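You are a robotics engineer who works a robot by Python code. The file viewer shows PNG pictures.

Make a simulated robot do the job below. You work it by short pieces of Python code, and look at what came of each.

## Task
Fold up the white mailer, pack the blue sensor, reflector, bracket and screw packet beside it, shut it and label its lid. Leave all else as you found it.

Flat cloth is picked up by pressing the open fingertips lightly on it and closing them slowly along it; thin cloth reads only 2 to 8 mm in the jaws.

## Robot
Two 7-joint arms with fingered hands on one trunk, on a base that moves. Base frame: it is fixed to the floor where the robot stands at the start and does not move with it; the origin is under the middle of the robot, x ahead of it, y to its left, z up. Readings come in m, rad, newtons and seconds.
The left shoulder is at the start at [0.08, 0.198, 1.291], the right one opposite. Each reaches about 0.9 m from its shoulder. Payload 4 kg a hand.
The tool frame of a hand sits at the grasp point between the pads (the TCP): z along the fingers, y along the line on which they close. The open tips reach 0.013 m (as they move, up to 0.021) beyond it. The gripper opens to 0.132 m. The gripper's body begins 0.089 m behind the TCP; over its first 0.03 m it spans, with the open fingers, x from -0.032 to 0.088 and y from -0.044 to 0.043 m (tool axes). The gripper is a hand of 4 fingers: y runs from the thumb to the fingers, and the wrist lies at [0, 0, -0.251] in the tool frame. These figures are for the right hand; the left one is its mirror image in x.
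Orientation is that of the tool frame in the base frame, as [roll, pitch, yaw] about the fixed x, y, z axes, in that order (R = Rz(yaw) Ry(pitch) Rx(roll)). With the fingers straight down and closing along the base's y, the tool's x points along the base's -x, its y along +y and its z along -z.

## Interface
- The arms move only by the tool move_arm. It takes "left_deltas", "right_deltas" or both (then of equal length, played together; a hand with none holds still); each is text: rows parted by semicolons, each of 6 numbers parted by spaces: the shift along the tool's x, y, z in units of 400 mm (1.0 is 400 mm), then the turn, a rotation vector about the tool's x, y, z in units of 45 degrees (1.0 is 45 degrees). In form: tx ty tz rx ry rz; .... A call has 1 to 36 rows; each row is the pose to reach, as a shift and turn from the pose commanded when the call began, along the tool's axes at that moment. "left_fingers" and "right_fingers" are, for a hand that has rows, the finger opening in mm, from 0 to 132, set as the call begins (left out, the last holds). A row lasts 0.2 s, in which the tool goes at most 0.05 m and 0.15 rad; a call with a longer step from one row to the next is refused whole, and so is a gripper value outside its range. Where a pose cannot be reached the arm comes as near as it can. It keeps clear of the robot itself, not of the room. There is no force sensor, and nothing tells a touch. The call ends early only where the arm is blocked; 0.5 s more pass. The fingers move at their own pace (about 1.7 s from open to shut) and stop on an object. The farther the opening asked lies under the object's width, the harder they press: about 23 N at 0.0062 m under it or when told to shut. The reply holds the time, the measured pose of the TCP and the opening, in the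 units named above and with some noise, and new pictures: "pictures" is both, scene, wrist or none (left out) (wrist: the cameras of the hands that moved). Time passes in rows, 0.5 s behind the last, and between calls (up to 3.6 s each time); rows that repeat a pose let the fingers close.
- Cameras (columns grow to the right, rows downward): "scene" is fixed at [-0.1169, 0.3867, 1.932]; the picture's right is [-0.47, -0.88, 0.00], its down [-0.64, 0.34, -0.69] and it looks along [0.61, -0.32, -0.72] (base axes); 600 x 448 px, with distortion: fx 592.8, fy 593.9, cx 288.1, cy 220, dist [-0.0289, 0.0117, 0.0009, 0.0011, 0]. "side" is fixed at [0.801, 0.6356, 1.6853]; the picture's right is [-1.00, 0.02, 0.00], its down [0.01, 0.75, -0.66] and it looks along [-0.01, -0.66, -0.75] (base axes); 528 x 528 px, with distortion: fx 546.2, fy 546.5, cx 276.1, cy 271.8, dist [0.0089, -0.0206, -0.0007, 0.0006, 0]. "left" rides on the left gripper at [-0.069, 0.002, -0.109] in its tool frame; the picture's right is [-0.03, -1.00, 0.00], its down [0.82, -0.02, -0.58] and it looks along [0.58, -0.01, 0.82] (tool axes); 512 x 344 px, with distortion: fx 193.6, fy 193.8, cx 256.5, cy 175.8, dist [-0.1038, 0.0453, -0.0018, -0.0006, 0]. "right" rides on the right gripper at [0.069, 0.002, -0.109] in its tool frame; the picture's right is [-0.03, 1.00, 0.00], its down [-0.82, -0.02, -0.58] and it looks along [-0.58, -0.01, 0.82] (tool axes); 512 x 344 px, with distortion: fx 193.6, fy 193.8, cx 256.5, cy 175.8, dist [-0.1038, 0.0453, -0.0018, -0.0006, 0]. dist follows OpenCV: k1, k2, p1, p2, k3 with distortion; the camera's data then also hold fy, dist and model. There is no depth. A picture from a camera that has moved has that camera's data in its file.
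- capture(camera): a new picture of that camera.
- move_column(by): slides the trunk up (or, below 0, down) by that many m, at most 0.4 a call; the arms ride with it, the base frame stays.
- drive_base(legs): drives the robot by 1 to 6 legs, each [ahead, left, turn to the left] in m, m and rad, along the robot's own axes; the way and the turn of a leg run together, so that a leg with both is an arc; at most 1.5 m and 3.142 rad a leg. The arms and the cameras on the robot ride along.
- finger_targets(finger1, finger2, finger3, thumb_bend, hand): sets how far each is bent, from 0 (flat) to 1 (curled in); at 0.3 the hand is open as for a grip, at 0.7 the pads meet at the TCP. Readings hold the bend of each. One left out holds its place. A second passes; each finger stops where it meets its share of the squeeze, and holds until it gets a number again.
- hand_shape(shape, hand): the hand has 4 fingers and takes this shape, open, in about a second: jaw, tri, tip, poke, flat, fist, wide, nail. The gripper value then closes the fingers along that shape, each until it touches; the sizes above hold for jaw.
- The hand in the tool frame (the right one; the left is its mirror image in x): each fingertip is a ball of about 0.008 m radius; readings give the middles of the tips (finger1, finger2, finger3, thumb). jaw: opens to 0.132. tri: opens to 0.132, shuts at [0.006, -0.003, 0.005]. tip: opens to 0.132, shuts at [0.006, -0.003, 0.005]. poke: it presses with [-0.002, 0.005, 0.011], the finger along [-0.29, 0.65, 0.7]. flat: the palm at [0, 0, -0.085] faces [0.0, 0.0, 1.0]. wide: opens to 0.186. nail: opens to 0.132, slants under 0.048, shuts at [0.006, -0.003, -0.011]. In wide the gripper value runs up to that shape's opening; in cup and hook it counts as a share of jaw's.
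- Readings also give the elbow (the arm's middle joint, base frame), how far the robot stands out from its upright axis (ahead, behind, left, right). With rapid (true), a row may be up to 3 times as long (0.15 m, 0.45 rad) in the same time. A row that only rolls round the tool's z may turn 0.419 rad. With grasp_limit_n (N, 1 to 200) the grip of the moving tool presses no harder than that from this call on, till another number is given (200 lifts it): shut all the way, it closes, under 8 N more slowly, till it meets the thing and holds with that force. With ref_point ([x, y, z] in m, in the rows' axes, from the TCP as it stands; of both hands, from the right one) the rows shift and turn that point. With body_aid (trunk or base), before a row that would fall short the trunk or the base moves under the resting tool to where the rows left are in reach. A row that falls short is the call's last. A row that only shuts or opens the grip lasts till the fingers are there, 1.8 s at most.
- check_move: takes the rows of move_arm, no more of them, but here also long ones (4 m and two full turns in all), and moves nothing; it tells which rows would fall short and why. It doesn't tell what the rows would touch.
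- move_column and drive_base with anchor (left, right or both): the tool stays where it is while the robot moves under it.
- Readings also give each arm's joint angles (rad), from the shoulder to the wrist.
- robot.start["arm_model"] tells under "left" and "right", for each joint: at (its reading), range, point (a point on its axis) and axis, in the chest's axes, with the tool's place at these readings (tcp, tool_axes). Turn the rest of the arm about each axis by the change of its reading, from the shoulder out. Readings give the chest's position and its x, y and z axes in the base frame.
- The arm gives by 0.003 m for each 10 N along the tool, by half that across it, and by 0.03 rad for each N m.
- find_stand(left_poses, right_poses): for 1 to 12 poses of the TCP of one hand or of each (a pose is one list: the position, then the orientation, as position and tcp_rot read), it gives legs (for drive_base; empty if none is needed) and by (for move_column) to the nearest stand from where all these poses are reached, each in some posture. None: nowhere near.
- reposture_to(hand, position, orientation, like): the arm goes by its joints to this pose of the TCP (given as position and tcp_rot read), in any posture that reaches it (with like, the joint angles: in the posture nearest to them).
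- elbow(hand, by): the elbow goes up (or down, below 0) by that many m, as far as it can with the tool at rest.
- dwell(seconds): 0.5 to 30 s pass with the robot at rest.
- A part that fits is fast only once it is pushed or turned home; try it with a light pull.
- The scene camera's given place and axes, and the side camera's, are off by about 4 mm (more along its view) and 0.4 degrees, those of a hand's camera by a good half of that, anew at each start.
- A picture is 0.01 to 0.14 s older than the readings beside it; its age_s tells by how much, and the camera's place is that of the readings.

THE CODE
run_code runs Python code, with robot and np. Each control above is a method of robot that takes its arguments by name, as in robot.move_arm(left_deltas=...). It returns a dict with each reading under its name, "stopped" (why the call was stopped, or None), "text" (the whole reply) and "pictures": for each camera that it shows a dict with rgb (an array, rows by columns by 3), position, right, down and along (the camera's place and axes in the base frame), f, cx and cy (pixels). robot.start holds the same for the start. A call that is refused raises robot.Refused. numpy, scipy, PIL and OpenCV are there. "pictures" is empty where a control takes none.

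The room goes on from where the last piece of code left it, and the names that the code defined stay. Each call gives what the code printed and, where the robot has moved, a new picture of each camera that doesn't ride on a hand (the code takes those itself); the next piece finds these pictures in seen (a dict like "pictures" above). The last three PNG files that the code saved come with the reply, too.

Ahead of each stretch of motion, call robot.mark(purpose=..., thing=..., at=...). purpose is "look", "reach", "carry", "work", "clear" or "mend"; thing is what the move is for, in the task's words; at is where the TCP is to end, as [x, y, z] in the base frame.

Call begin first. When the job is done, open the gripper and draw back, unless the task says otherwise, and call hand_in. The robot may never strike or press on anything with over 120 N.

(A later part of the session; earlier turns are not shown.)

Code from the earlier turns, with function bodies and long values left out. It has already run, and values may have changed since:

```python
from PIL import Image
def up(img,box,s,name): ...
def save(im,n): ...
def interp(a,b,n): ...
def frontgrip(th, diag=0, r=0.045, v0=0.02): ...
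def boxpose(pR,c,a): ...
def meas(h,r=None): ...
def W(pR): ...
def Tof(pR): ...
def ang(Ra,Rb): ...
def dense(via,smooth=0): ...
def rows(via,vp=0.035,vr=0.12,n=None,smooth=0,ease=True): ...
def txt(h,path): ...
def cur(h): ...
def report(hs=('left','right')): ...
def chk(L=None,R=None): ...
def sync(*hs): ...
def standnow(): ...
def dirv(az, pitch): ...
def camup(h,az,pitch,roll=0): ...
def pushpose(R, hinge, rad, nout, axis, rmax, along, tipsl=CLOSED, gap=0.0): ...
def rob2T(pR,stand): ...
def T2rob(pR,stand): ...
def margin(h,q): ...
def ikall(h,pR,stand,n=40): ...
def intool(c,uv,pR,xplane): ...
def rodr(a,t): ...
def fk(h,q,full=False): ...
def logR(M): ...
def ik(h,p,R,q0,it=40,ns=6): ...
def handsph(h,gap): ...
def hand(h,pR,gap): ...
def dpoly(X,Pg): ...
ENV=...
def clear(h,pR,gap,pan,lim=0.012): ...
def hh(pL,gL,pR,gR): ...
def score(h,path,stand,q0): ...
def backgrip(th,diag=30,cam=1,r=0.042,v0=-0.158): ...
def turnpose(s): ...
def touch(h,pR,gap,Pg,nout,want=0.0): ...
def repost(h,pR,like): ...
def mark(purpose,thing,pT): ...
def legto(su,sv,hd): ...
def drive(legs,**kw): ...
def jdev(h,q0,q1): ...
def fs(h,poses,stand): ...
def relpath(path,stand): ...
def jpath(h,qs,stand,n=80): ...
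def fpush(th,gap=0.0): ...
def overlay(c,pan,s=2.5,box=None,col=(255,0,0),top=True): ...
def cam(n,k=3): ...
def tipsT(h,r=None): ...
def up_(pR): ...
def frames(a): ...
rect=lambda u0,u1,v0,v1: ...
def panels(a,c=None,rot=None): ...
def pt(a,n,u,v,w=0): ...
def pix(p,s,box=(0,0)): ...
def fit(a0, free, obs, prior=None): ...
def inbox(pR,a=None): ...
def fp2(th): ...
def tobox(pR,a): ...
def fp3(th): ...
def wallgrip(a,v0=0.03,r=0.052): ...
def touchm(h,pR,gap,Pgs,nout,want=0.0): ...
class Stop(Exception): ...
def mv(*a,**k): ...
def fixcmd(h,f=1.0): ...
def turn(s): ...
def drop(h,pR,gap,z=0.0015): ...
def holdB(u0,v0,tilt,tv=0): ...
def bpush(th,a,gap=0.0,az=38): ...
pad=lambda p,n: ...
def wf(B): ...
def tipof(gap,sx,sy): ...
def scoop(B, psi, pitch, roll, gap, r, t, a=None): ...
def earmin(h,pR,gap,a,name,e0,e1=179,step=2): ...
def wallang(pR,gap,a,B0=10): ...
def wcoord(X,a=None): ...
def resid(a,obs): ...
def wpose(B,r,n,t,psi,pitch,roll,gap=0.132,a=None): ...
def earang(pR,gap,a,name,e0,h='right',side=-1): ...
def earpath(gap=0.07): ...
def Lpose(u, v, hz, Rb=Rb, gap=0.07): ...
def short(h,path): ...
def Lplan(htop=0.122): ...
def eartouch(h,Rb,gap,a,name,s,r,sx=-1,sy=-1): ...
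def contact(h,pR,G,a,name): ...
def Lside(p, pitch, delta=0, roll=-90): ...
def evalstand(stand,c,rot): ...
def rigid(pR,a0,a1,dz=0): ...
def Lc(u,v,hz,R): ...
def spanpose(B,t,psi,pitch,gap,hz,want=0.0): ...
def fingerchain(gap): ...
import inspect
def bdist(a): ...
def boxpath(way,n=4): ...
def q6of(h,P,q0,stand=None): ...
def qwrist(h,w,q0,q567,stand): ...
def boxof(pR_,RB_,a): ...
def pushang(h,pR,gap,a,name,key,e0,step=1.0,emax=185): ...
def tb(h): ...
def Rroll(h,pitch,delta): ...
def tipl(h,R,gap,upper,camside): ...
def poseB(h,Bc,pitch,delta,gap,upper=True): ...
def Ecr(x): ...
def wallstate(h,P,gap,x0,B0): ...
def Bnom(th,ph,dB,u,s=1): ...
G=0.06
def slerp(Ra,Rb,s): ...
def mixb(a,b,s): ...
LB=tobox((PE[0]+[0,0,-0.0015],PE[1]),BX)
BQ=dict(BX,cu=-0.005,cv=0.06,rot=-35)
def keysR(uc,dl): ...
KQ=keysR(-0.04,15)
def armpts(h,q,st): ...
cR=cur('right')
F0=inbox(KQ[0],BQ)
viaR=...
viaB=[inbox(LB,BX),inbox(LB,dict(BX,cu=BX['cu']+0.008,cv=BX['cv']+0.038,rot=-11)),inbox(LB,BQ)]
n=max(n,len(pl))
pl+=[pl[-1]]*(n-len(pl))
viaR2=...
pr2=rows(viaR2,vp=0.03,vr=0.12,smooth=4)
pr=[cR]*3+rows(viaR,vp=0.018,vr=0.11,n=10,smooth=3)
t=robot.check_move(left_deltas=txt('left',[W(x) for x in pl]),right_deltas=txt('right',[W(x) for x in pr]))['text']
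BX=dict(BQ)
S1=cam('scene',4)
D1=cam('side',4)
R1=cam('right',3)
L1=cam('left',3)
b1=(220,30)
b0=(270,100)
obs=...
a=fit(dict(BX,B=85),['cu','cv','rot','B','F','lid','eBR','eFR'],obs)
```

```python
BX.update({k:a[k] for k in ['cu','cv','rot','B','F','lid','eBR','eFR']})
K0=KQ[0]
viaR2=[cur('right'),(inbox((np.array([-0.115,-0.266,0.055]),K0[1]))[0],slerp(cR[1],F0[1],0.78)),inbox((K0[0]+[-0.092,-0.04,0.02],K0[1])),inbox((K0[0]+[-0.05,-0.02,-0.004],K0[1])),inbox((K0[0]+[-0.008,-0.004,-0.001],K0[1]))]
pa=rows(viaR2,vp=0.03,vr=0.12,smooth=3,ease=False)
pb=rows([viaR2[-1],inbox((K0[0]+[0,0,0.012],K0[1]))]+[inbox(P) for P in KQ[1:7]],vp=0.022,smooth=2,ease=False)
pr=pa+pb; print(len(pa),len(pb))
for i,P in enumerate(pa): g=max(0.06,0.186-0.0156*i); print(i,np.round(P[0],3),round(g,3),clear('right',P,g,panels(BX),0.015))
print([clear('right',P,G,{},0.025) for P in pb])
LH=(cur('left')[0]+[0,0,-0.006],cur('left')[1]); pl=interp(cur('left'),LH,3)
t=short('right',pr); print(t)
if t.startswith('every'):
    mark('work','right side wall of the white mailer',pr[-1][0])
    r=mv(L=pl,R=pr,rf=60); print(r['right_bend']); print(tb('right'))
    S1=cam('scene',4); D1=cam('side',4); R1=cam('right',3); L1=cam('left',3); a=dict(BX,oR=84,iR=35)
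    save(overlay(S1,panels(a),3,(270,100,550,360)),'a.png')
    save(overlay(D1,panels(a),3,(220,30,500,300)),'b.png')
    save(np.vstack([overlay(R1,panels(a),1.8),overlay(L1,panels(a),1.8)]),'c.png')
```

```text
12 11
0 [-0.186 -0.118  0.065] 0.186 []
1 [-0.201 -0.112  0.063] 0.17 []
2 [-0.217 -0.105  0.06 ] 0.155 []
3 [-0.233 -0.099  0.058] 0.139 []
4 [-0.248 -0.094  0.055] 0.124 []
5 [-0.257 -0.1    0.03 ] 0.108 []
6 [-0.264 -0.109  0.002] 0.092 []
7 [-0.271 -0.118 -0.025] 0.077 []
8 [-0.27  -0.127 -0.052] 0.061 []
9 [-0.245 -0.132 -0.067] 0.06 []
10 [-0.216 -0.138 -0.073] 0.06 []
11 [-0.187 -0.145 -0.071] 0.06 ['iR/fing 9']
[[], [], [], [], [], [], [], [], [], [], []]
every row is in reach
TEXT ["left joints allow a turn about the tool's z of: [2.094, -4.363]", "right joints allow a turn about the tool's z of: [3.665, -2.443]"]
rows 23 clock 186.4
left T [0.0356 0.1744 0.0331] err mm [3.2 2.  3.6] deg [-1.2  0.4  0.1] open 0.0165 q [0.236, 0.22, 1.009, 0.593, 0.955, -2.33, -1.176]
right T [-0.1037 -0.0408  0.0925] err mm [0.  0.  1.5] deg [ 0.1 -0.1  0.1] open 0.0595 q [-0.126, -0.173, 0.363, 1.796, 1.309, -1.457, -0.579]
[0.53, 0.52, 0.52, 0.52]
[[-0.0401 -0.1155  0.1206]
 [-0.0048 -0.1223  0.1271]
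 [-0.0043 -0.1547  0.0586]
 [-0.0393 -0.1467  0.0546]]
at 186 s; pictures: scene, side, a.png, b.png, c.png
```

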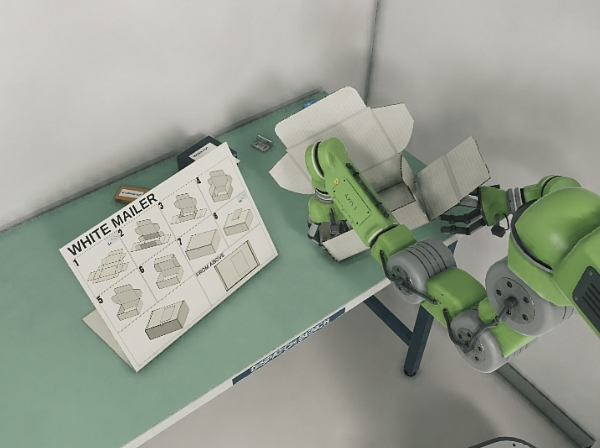

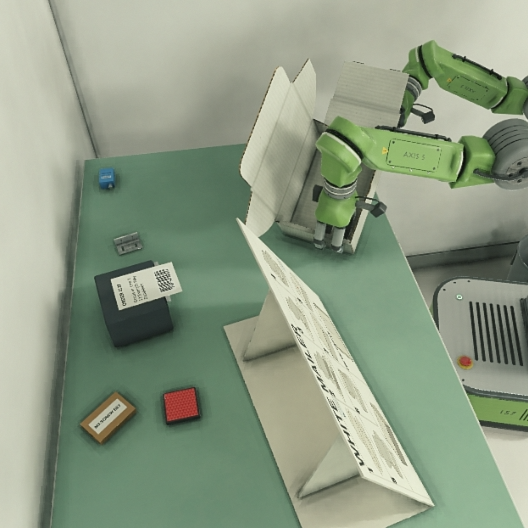

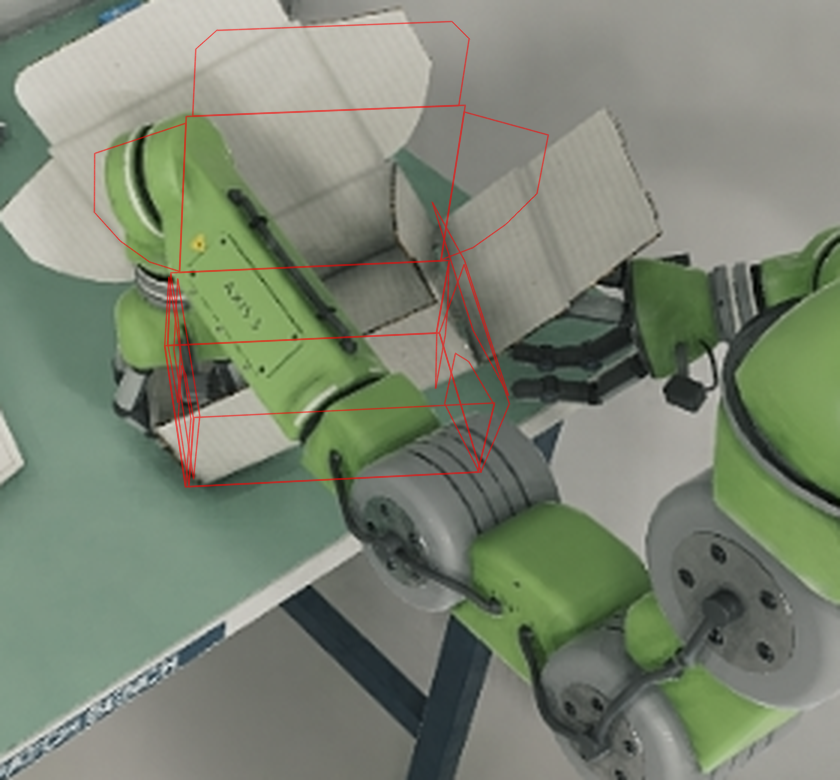

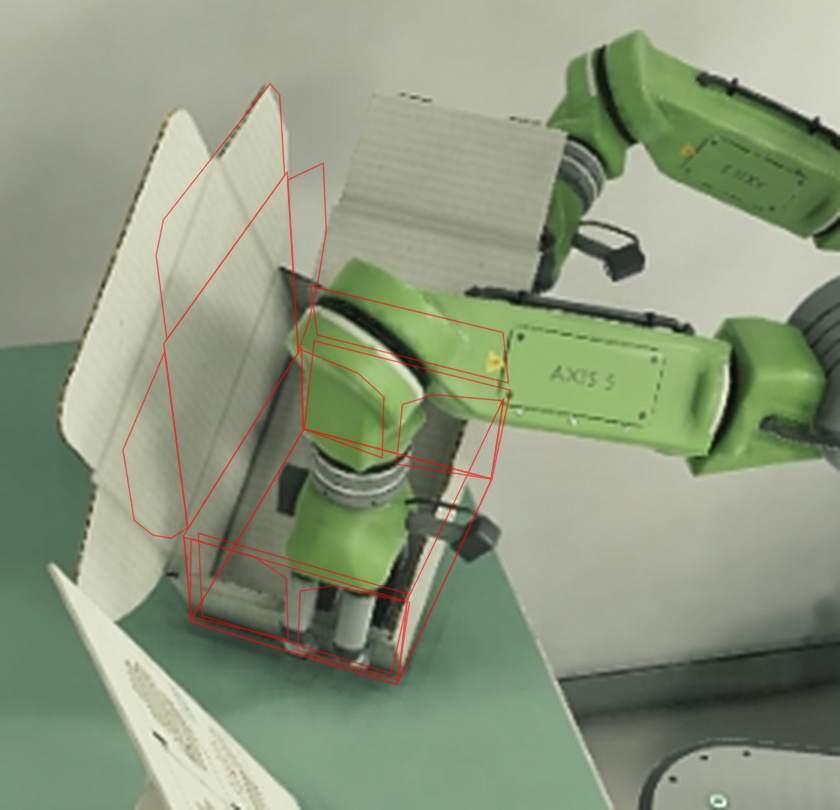

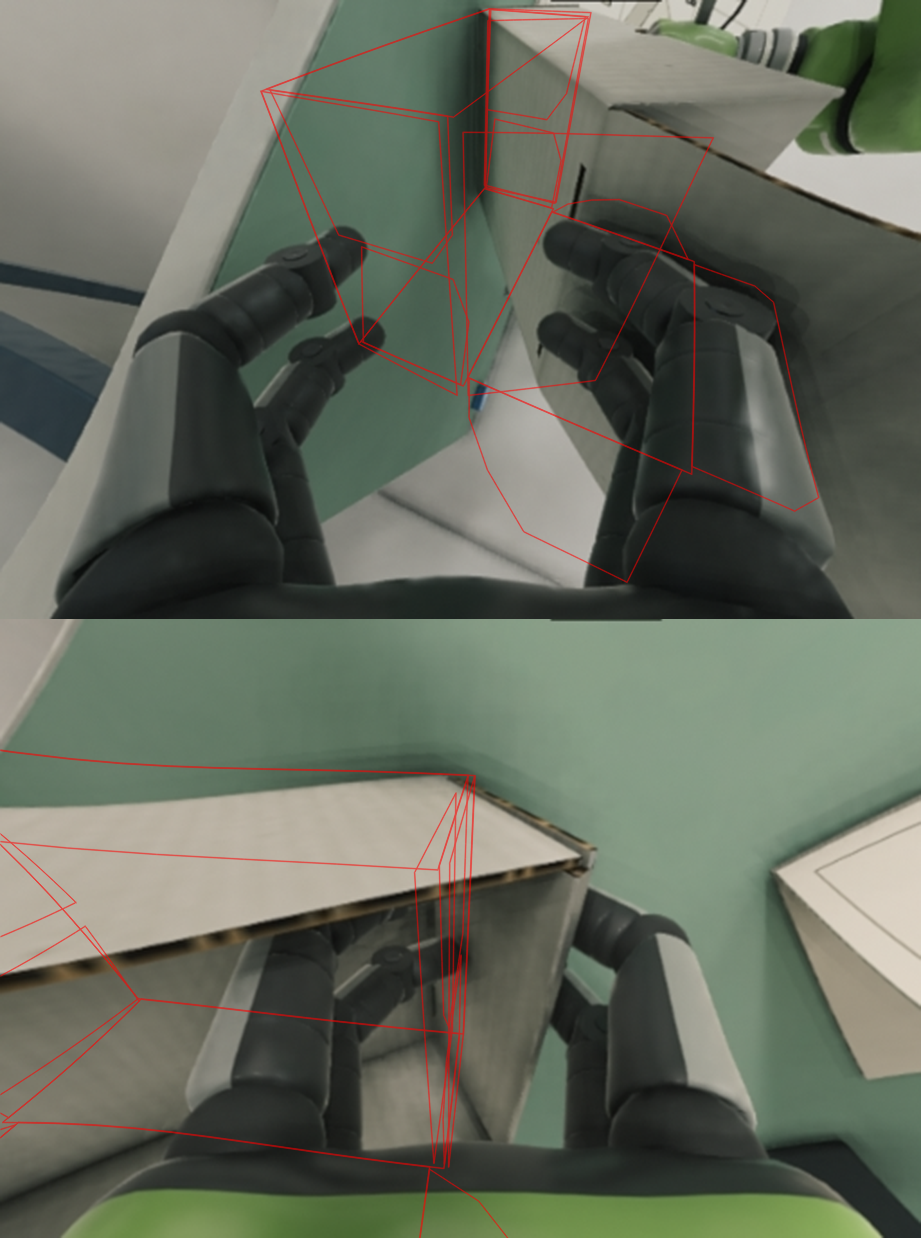

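```python
obs=[(S1,pix((606,110),3,b0),'iR',(0.071,-0.282)),(S1,pix((661,233),3,b0),'iR',(-0.071,-0.282)),(D1,pix((374,94),3,b1),'iR',(0.071,-0.282)),(D1,pix((567,132),3,b1),'iR',(-0.071,-0.282)),
(R1,pix((609,108),1.8),'base',(-0.0775,-0.1175)),(R1,pix((843,91),1.8),'F',(-0.156,-0.115)),(R1,pix((486,11),1.8),'base',(-0.0775,0.1175)),(R1,pix((484,187),1.8),'base',(0.0775,0.1175)),(L1,pix((585,860-619),1.8),'F',(-0.156,0.115)),(L1,pix((445,777-619),1.8),'base',(-0.0775,0.1175)),
(S1,pix((482,361),3,b0),'base',(-0.0775,-0.1175)),(S1,pix((396,162),3,b0),'B',(0.156,-0.115)),(S1,pix((201,483),3,b0),'base',(-0.0775,0.1175)),(S1,pix((157,428),3,b0),'F',(-0.156,0.115)),(R1,pix((800,194),1.8),'oR',(-0.0775,-0.12),(-0.0775,-0.19)),(S1,pix((2,213),3,b0),'dL',(0.274,0.178)),(S1,pix((403,10),3,b0),'dR',(0.274,-0.178))]
a=fit(dict(BX,rx=-35,dz=0.07,oR=15,iR=5),['cu','cv','rot','dz','rx','ry','oR','iR','B'],obs); print([(x[0],float(x[2])) for x in resid(a,obs)])
A_=a; print('left bottom',pt(a,'base',-0.0775,0.1175),pt(a,'base',0.0775,0.1175),'was',pt(BX,'base',-0.0775,0.1175),pt(BX,'base',0.0775,0.1175)); print('board',bdist(a))
print(clear('left',Tof(meas('left')),0.006,panels(a),0.01)); print(clear('right',Tof(meas('right')),0.06,panels(a),0.01))
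Fm=frames(a); print(np.round([Fm['base'][0].T@(t-Fm['base'][1]) for t in tipsT('left')],4))
save(overlay(S1,{**panels(a),'b':ENV['board']},1.7),'a.png'); save(overlay(D1,{**panels(a),'b':ENV['board']},1.8),'b.png')
```

```text
{'cu': (-0.0019, 0.0006), 'cv': (0.0645, 0.0006), 'rot': (-34.6869, 0.2141), 'dz': (0.0619, 0.0007), 'rx': (-30.358, 0.2751), 'ry': (0.2565, 0.4626), 'oR': (22.9782, 2.985), 'iR': (-12.9577, 6.0553), 'B': (85.885, 0.8632)} rms 0.77 max 2.42
[('iR', 1.7), ('iR', 1.9), ('iR', 0.8), ('iR', 0.7), ('base', 0.4), ('F', 2.0), ('base', 2.0), ('base', 3.8), ('F', 1.2), ('base', 1.9), ('base', 4.2), ('B', 2.3), ('base', 1.7), ('F', 2.2), ('oR', 0.9), ('dL', 7.5), ('dR', 3.4)]
left bottom [-0.0078  0.1921  0.0028] [0.1194 0.1036 0.0022] was [-0.0004  0.2004  0.    ] [0.1265 0.1114 0.    ]
board (np.float64(0.089), 'dL')
['eFL/tip -1', 'oL/tip -4', 'iL/tip -2']
['base/tip 10', 'oR/tip 5']
[[-0.0497  0.104   0.0285]
 [-0.0133  0.1043  0.0278]
 [-0.0145  0.1255  0.0332]
 [-0.0498  0.1251  0.0343]]
at 186 s; pictures: a.png, b.png
```

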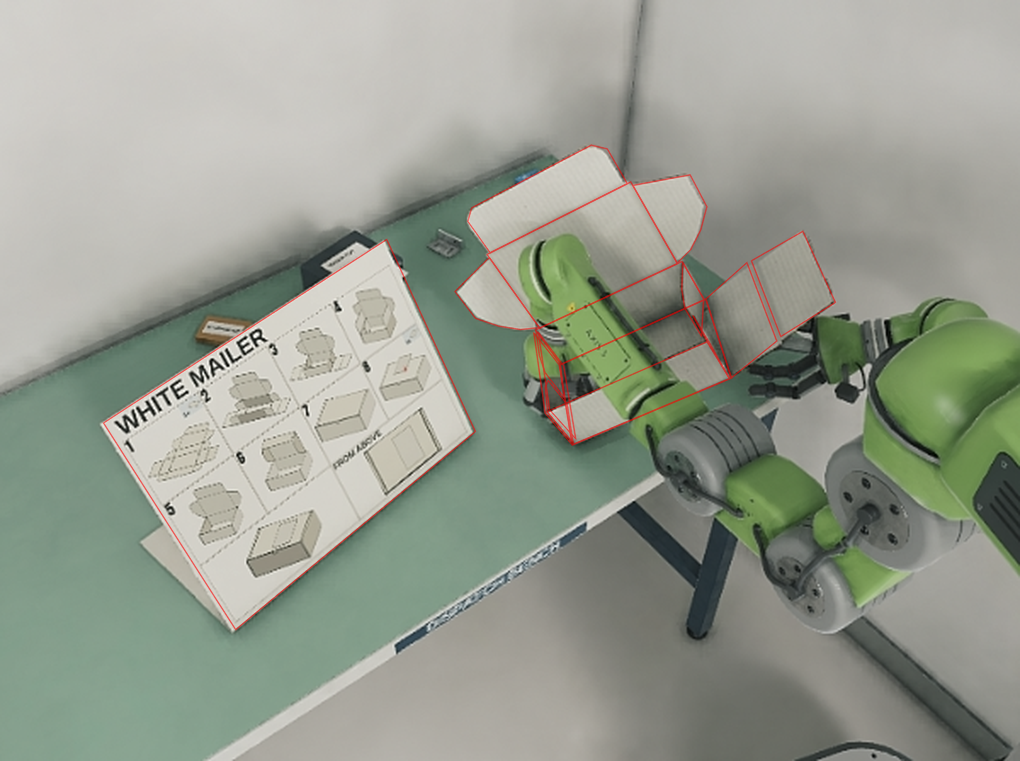

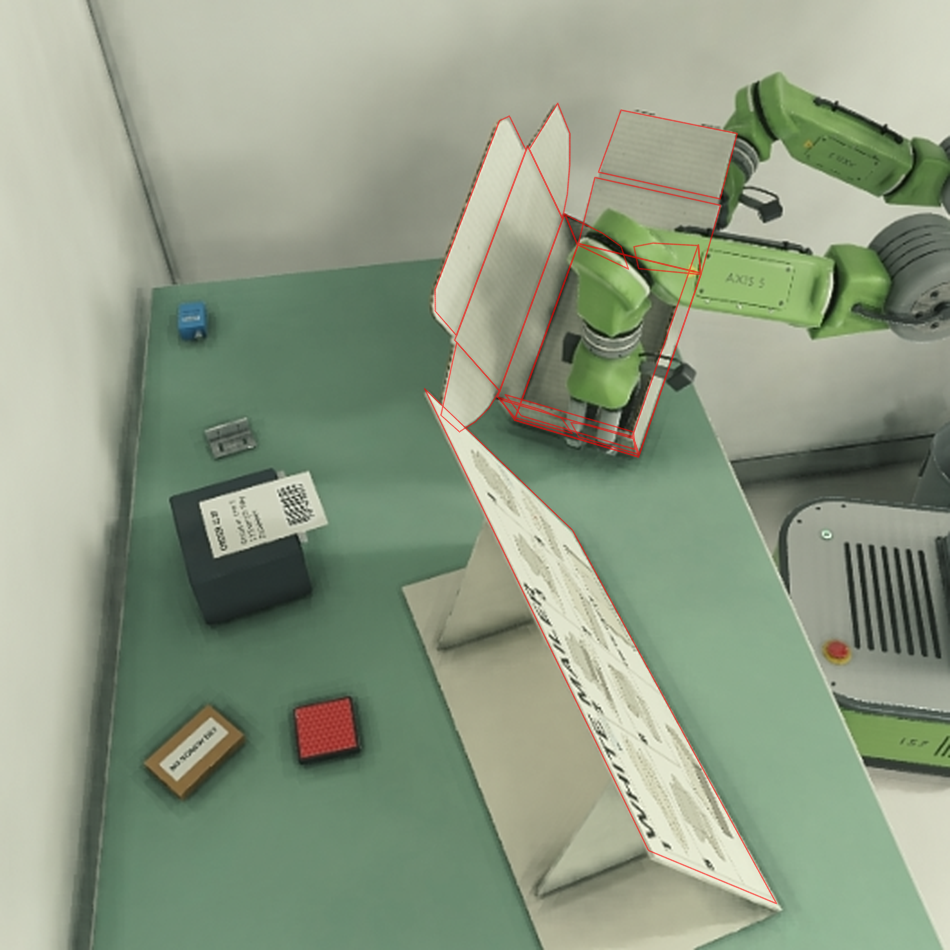

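```python
Kr=(KQ[1][0]+[0,0,-0.022],KQ[1][1])
pr=rows([cur('right')]+[inbox(P) for P in (KQ[4],KQ[3],KQ[2],Kr)],vp=0.028,smooth=4); print(len(pr),[clear('right',P,G,{},0.02) for P in pr])
LH=(cur('left')[0]+[0,0,0.0075],cur('left')[1]); pl=interp(cur('left'),LH,2)
mark('mend','white mailer',pr[-1][0])
r=mv(L=pl,R=pr)
S1=cam('scene',4); D1=cam('side',4); R1=cam('right',3); L1=cam('left',3); a=dict(BX,oR=3,iR=0)
save(overlay(S1,panels(a),3,(270,100,550,360)),'a.png')
save(overlay(D1,panels(a),3,(220,30,500,300)),'b.png')
save(np.vstack([overlay(R1,panels(a),1.8),overlay(L1,panels(a),1.8)]),'c.png')
```

```text
10 [[], [], [], [], [], [], [], [], [], []]
TEXT ["left joints allow a turn about the tool's z of: [2.269, -4.363]", "right joints allow a turn about the tool's z of: [4.363, -1.745]"]
rows 10 clock 188.9
left T [0.0331 0.1733 0.0367] err mm [ 0.7  1.  -0.3] deg [0.  0.  0.1] open 0.0158 q [0.225, 0.209, 1.03, 0.595, 0.948, -2.347, -1.161]
right T [-0.1785 -0.1468 -0.0413] err mm [-0.  -0.   0.5] deg [-0.2 -0.  -0.3] open 0.0597 q [0.316, -0.161, 0.115, 1.499, 1.81, -1.587, -1.236]
at 189 s; pictures: scene, side, a.png, b.png, c.png
```

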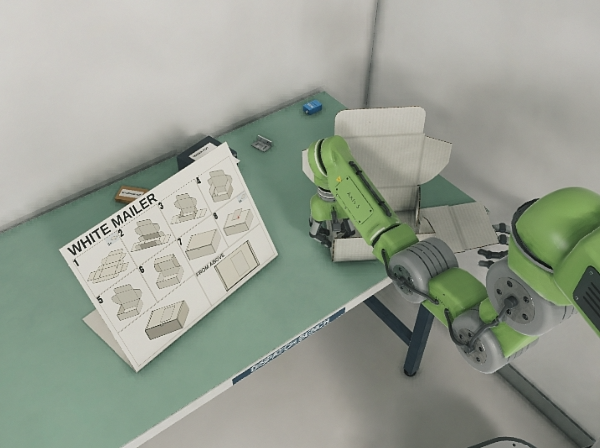

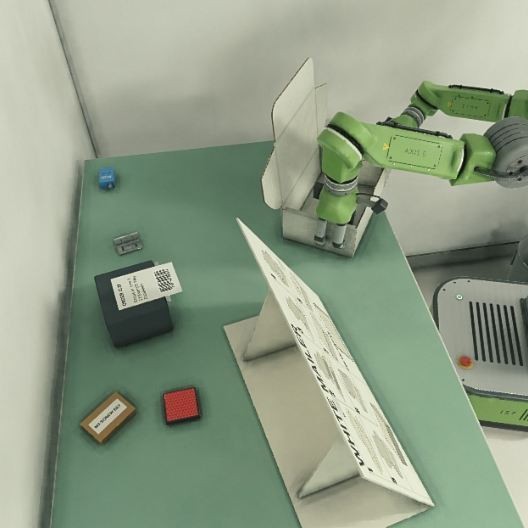

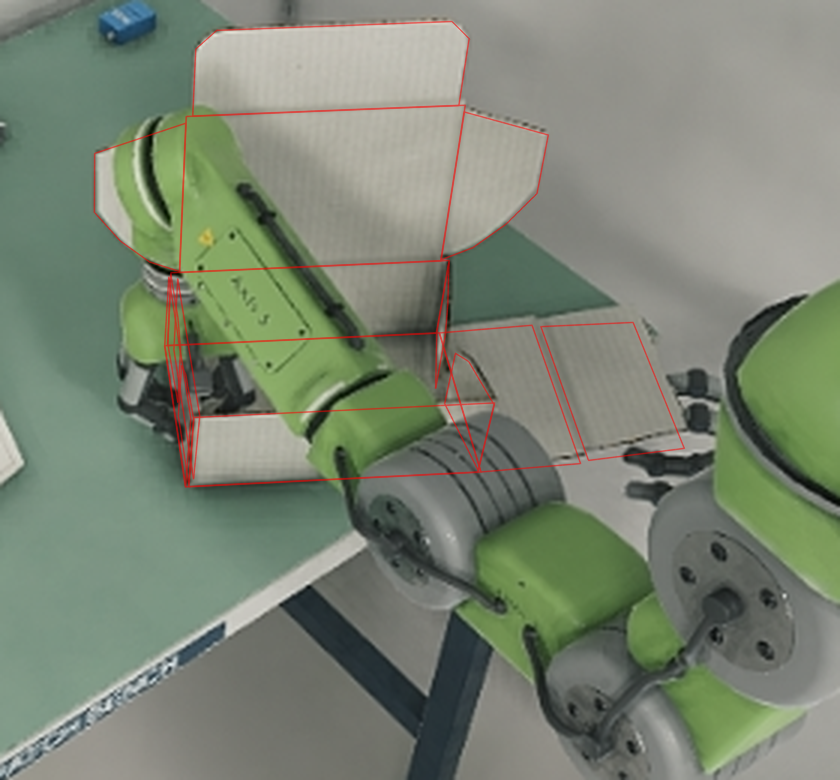

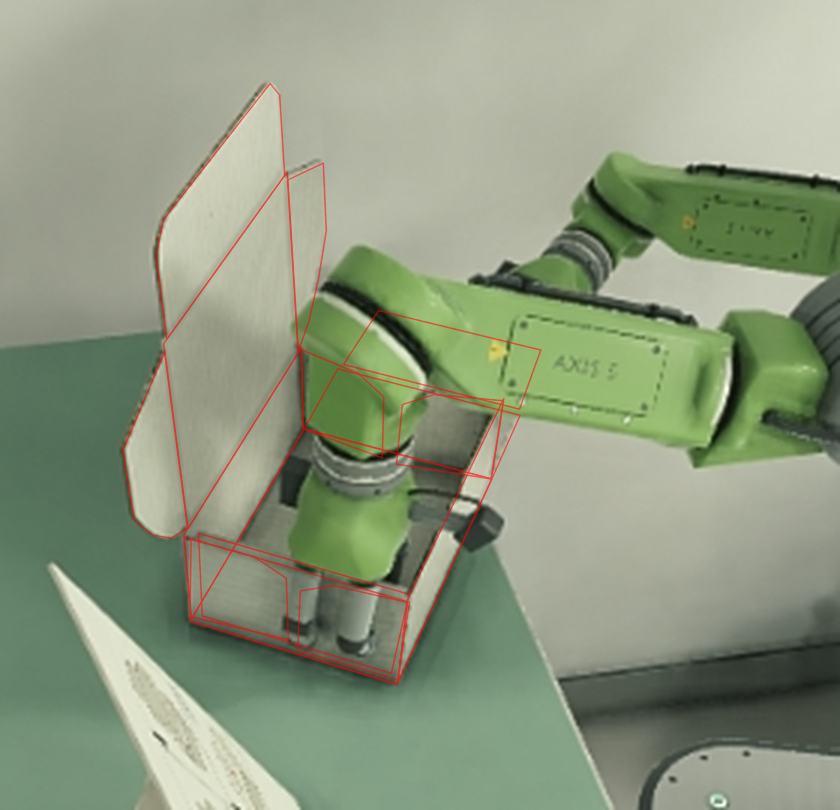

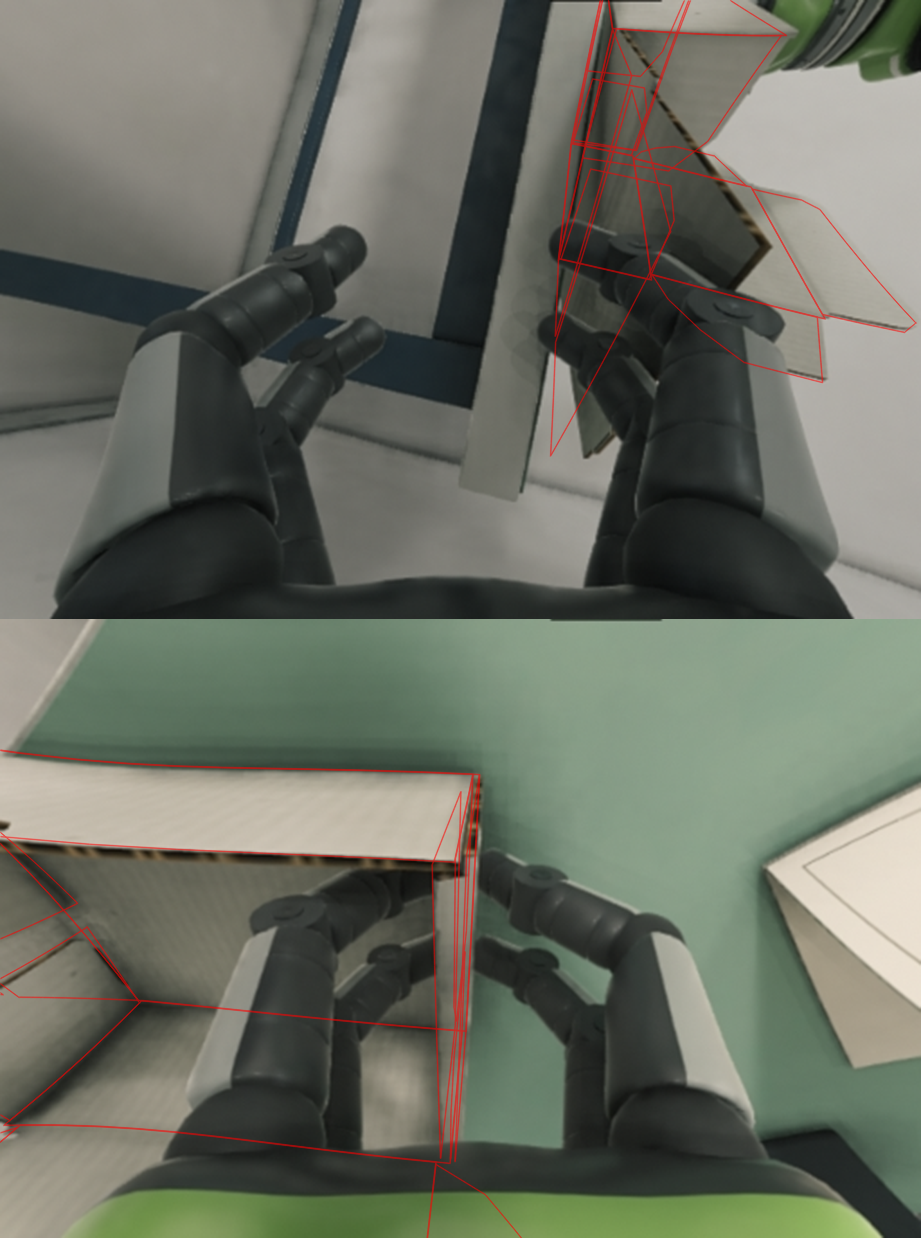

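```python
mark('mend','left side wall of the white mailer',cur('left')[0])
r=mv(L=[cur('left')]*2,lf=34); print(r['left_bend']); print(tb('left'))
L2=cam('left',4); save(np.vstack([overlay(L1,{},1.8),overlay(L2,{},1.8)]),'c.png')
```

```text
TEXT ["left joints allow a turn about the tool's z of: [2.269, -4.363]"]
rows 2 clock 190.6
left T [0.0331 0.1735 0.0366] err mm [ 0.7  1.1 -0.4] deg [-0.1 -0.   0.1] open 0.0324 q [0.225, 0.208, 1.03, 0.597, 0.946, -2.346, -1.162]
[0.63, 0.63, 0.64, 0.61]
[[-0.0529  0.0935  0.0345]
 [-0.0162  0.0932  0.0352]
 [-0.017   0.1336  0.0327]
 [-0.0525  0.1333  0.0321]]
at 191 s; pictures: scene, side, c.png
```

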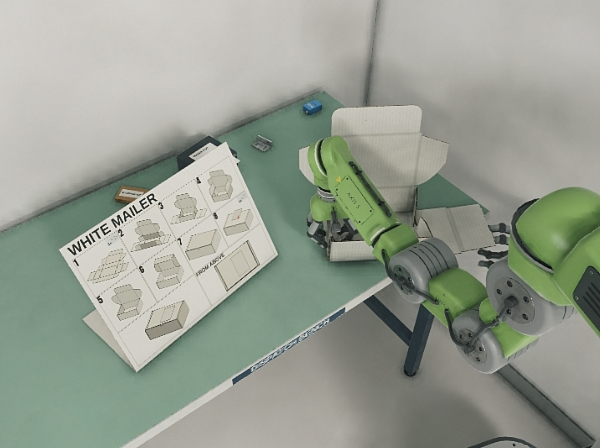

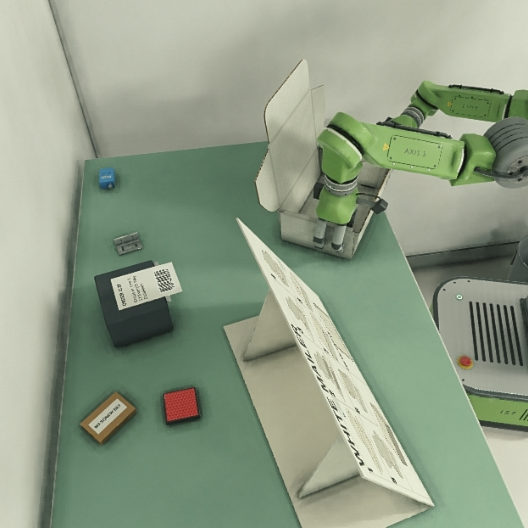

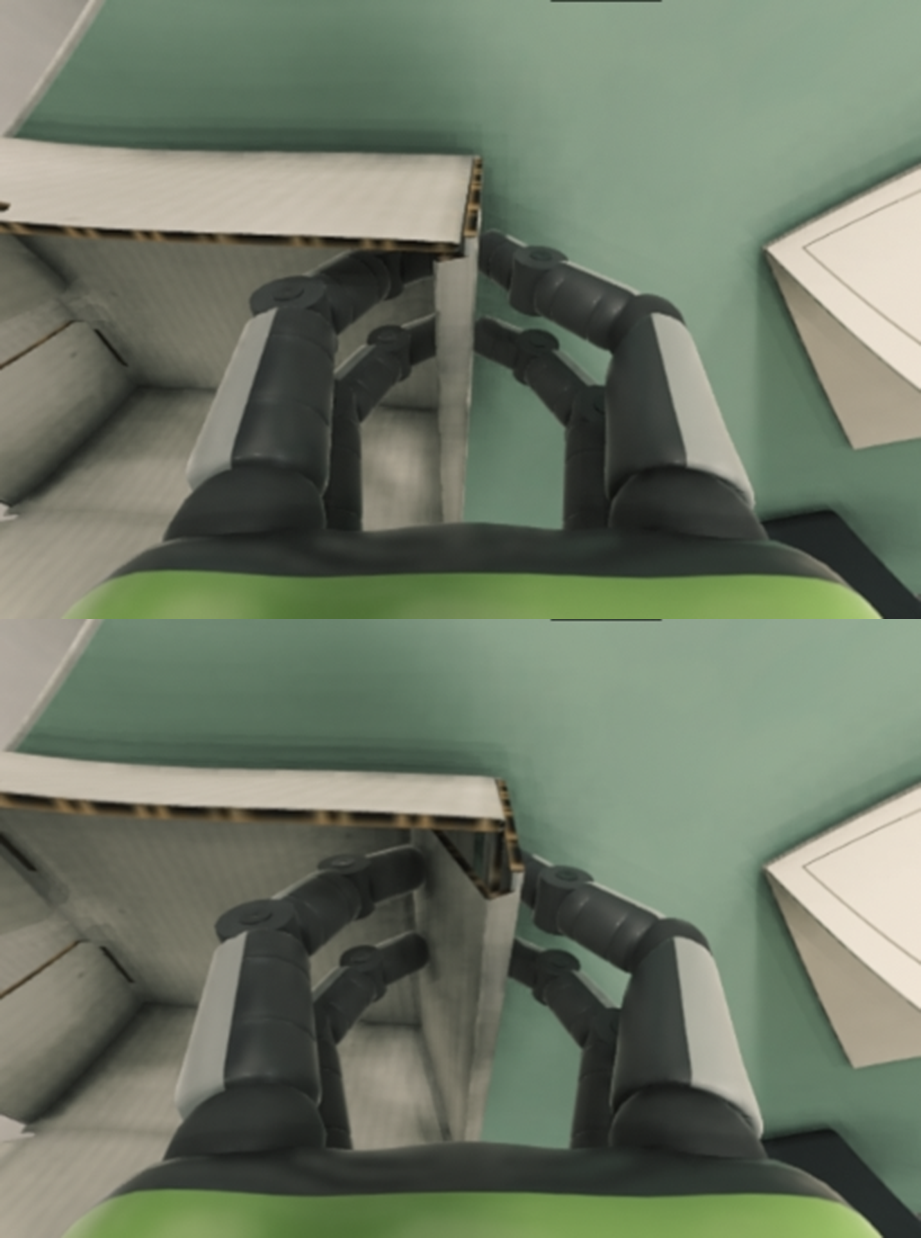

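```python
L2=cam('left',12)
def zoom(c,box,s,g=1.0): return np.clip(np.array(Image.fromarray(c['rgb']).crop(box).resize((int((box[2]-box[0])*s),int((box[3]-box[1])*s)),Image.LANCZOS)).astype(float)*g,0,255).astype(np.uint8)
save(zoom(L2,(200,75,320,195),8,1.4),'a.png'); save(zoom(L2,(200,180,320,300),8,1.4),'b.png'); save(zoom(L1,(200,75,320,195),8,1.4),'c.png')
```

```text
at 191 s; pictures: a.png, b.png, c.png
```

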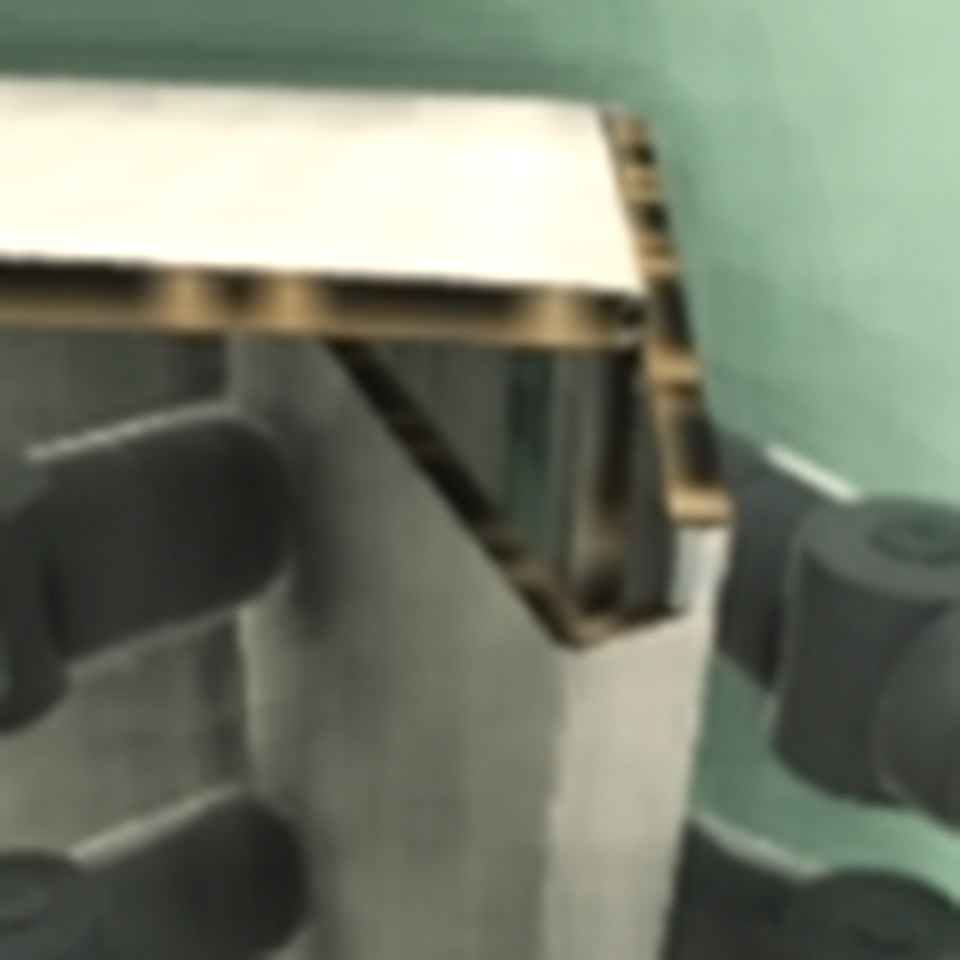

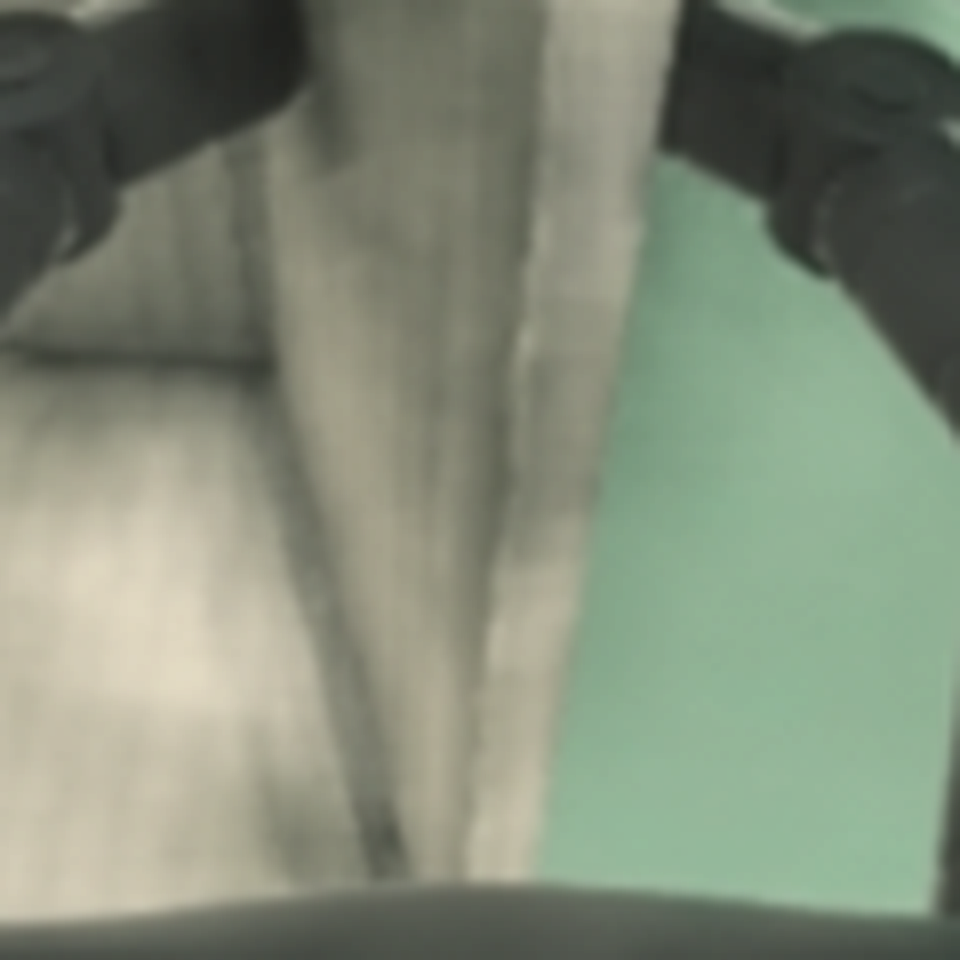

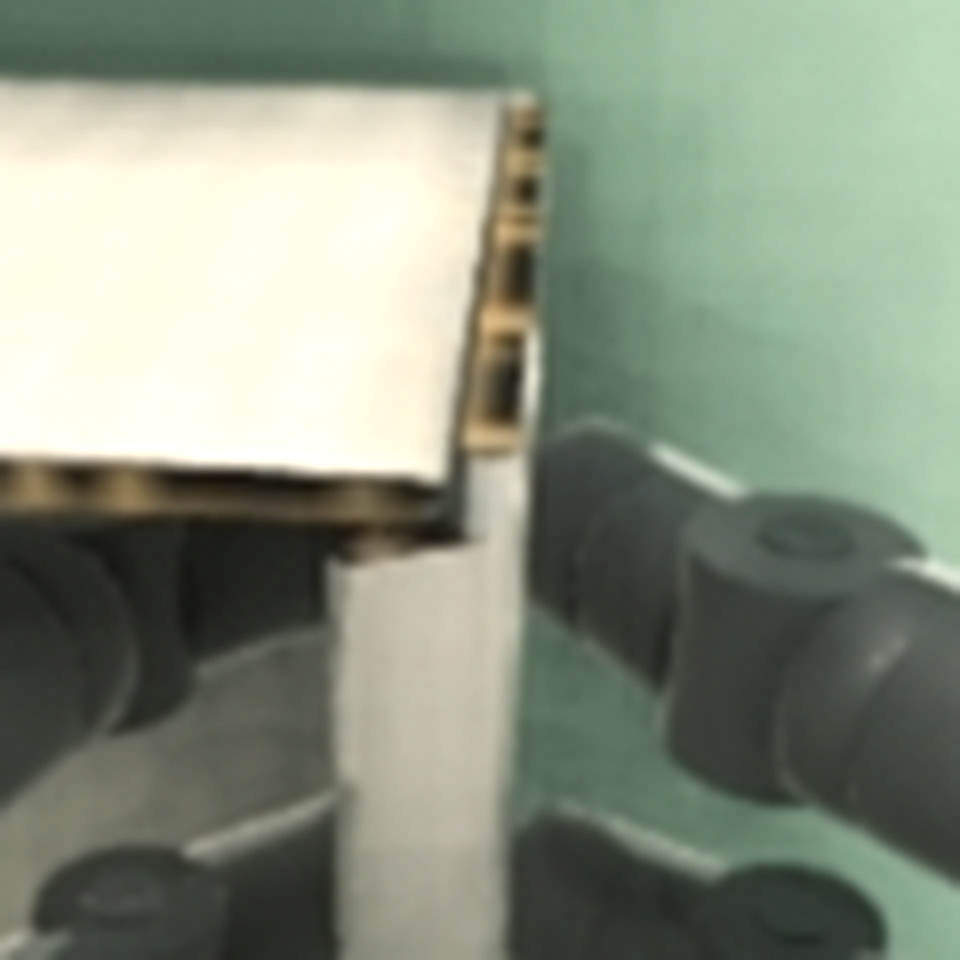

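```python
P0=cur('left'); PD=(P0[0]+[0,0,-0.018],P0[1])
mark('work','left side wall of the white mailer',PD[0])
r=mv(L=[P0]*7,lf=0); print(r['left_bend']); La=cam('left',6)
r=mv(L=interp(P0,PD,5)+[PD]); print(r['left_bend']); print(tb('left')); Lb=cam('left',6)
save(np.hstack([zoom(c,(225,80,290,190),8,1.3) for c in (La,Lb)]),'a.png'); save(overlay(Lb,{},2),'b.png')
```

```text
TEXT ["left joints allow a turn about the tool's z of: [2.269, -4.363]"]
rows 7 clock 192.2
left T [0.0332 0.1734 0.0367] err mm [ 0.8  1.  -0.3] deg [0.1 0.  0.1] open 0.0287 q [0.225, 0.208, 1.03, 0.597, 0.946, -2.346, -1.161]
[0.64, 0.64, 0.66, 0.62]
TEXT ["left joints allow a turn about the tool's z of: [2.094, -4.363]"]
rows 6 clock 193.5
left T [0.0341 0.1739 0.0319] err mm [ 1.7  1.5 12.9] deg [-0.2 -0.8 -0.2] open 0.0293 q [0.229, 0.218, 0.991, 0.611, 0.92, -2.304, -1.196]
[0.65, 0.65, 0.67, 0.62]
[[-0.0525  0.0969  0.0292]
 [-0.016   0.0972  0.0305]
 [-0.0151  0.1304  0.0296]
 [-0.0513  0.1309  0.0279]]
at 194 s; pictures: scene, side, a.png, b.png
```

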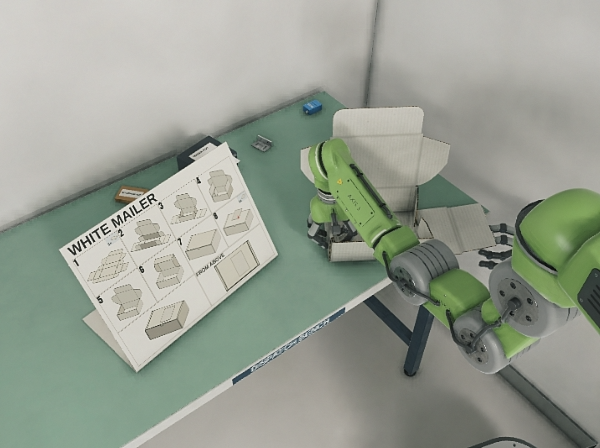

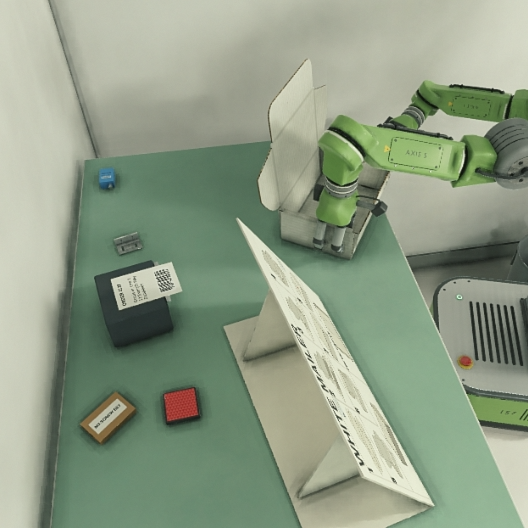

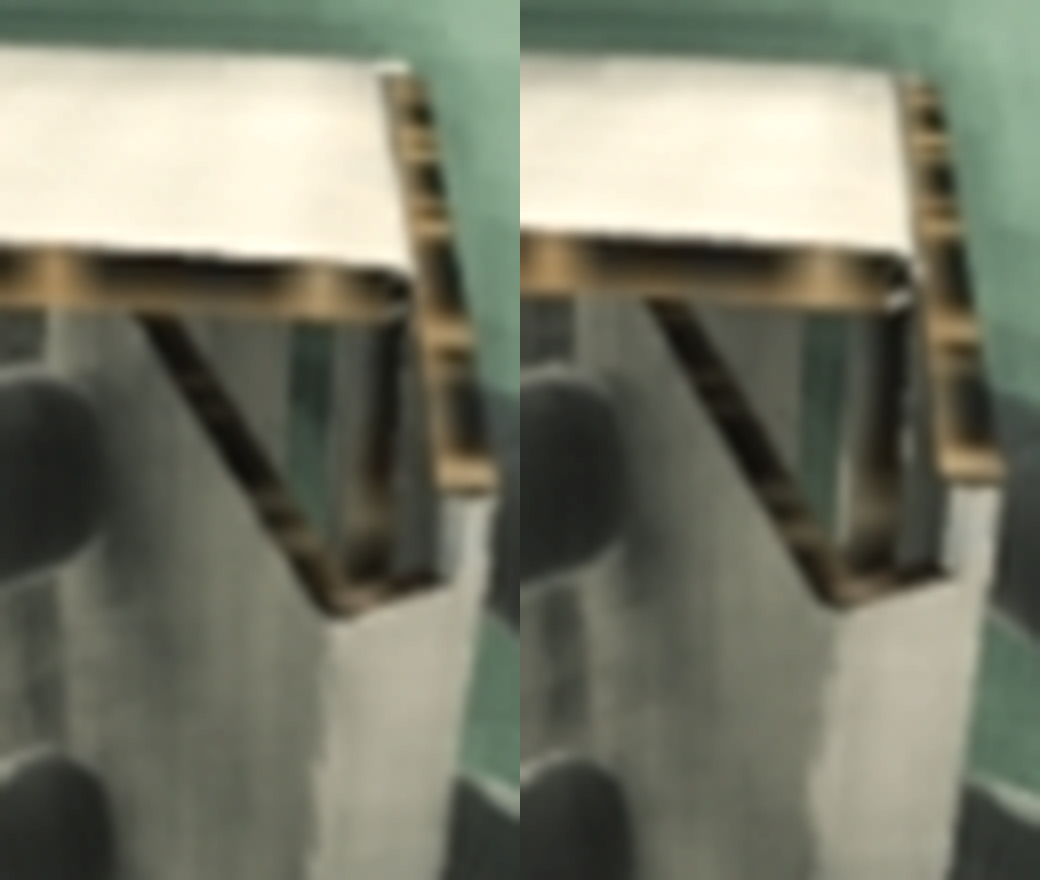

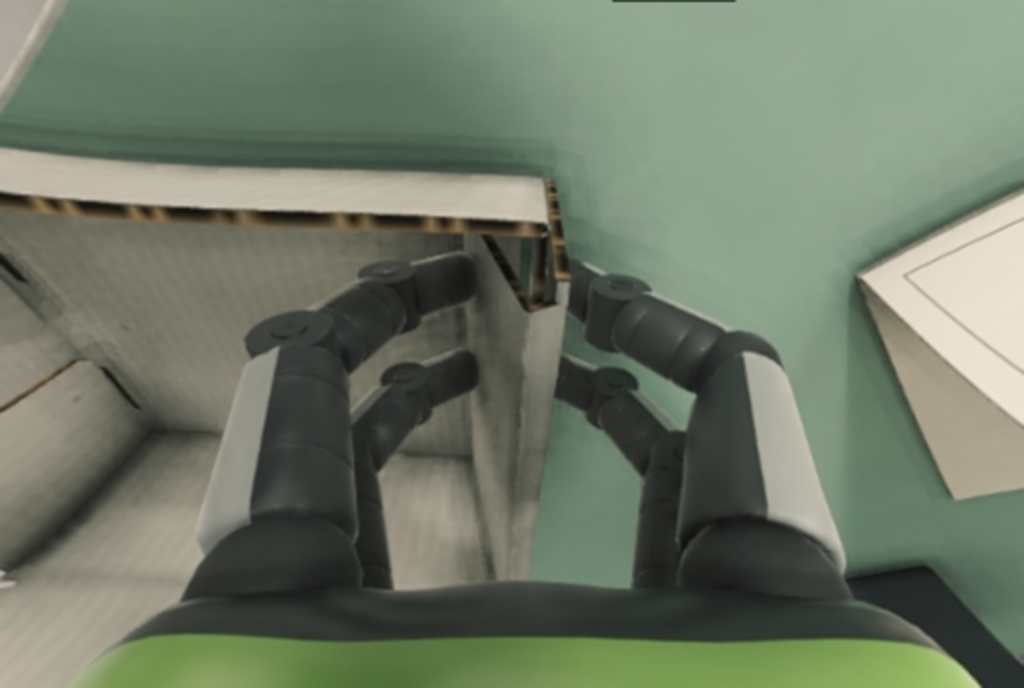

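```python
_src=inspect.getsource(frames).replace("g('i'+n)/2); out['i'+n]","g('i'+n)/2-g('k'+n)); out['i'+n]").replace("(0,s*0.204),ax,g('i'+n)/2)","(0,s*0.204),ax,g('i'+n)/2+g('k'+n))")
exec(_src)
Lb=cam('left',12); save(zoom(Lb,(205,170,305,300),8,1.5),'a.png'); save(zoom(Lb,(205,80,305,190),9,1.6),'b.png')
S1=cam('scene',10); D1=cam('side',10); save(np.hstack([zoom(D1,(265,190,365,270),6,1.2),zoom(S1,(300,190,380,270),6,1.2)]),'c.png')
```

```text
at 194 s; pictures: a.png, b.png, c.png
```

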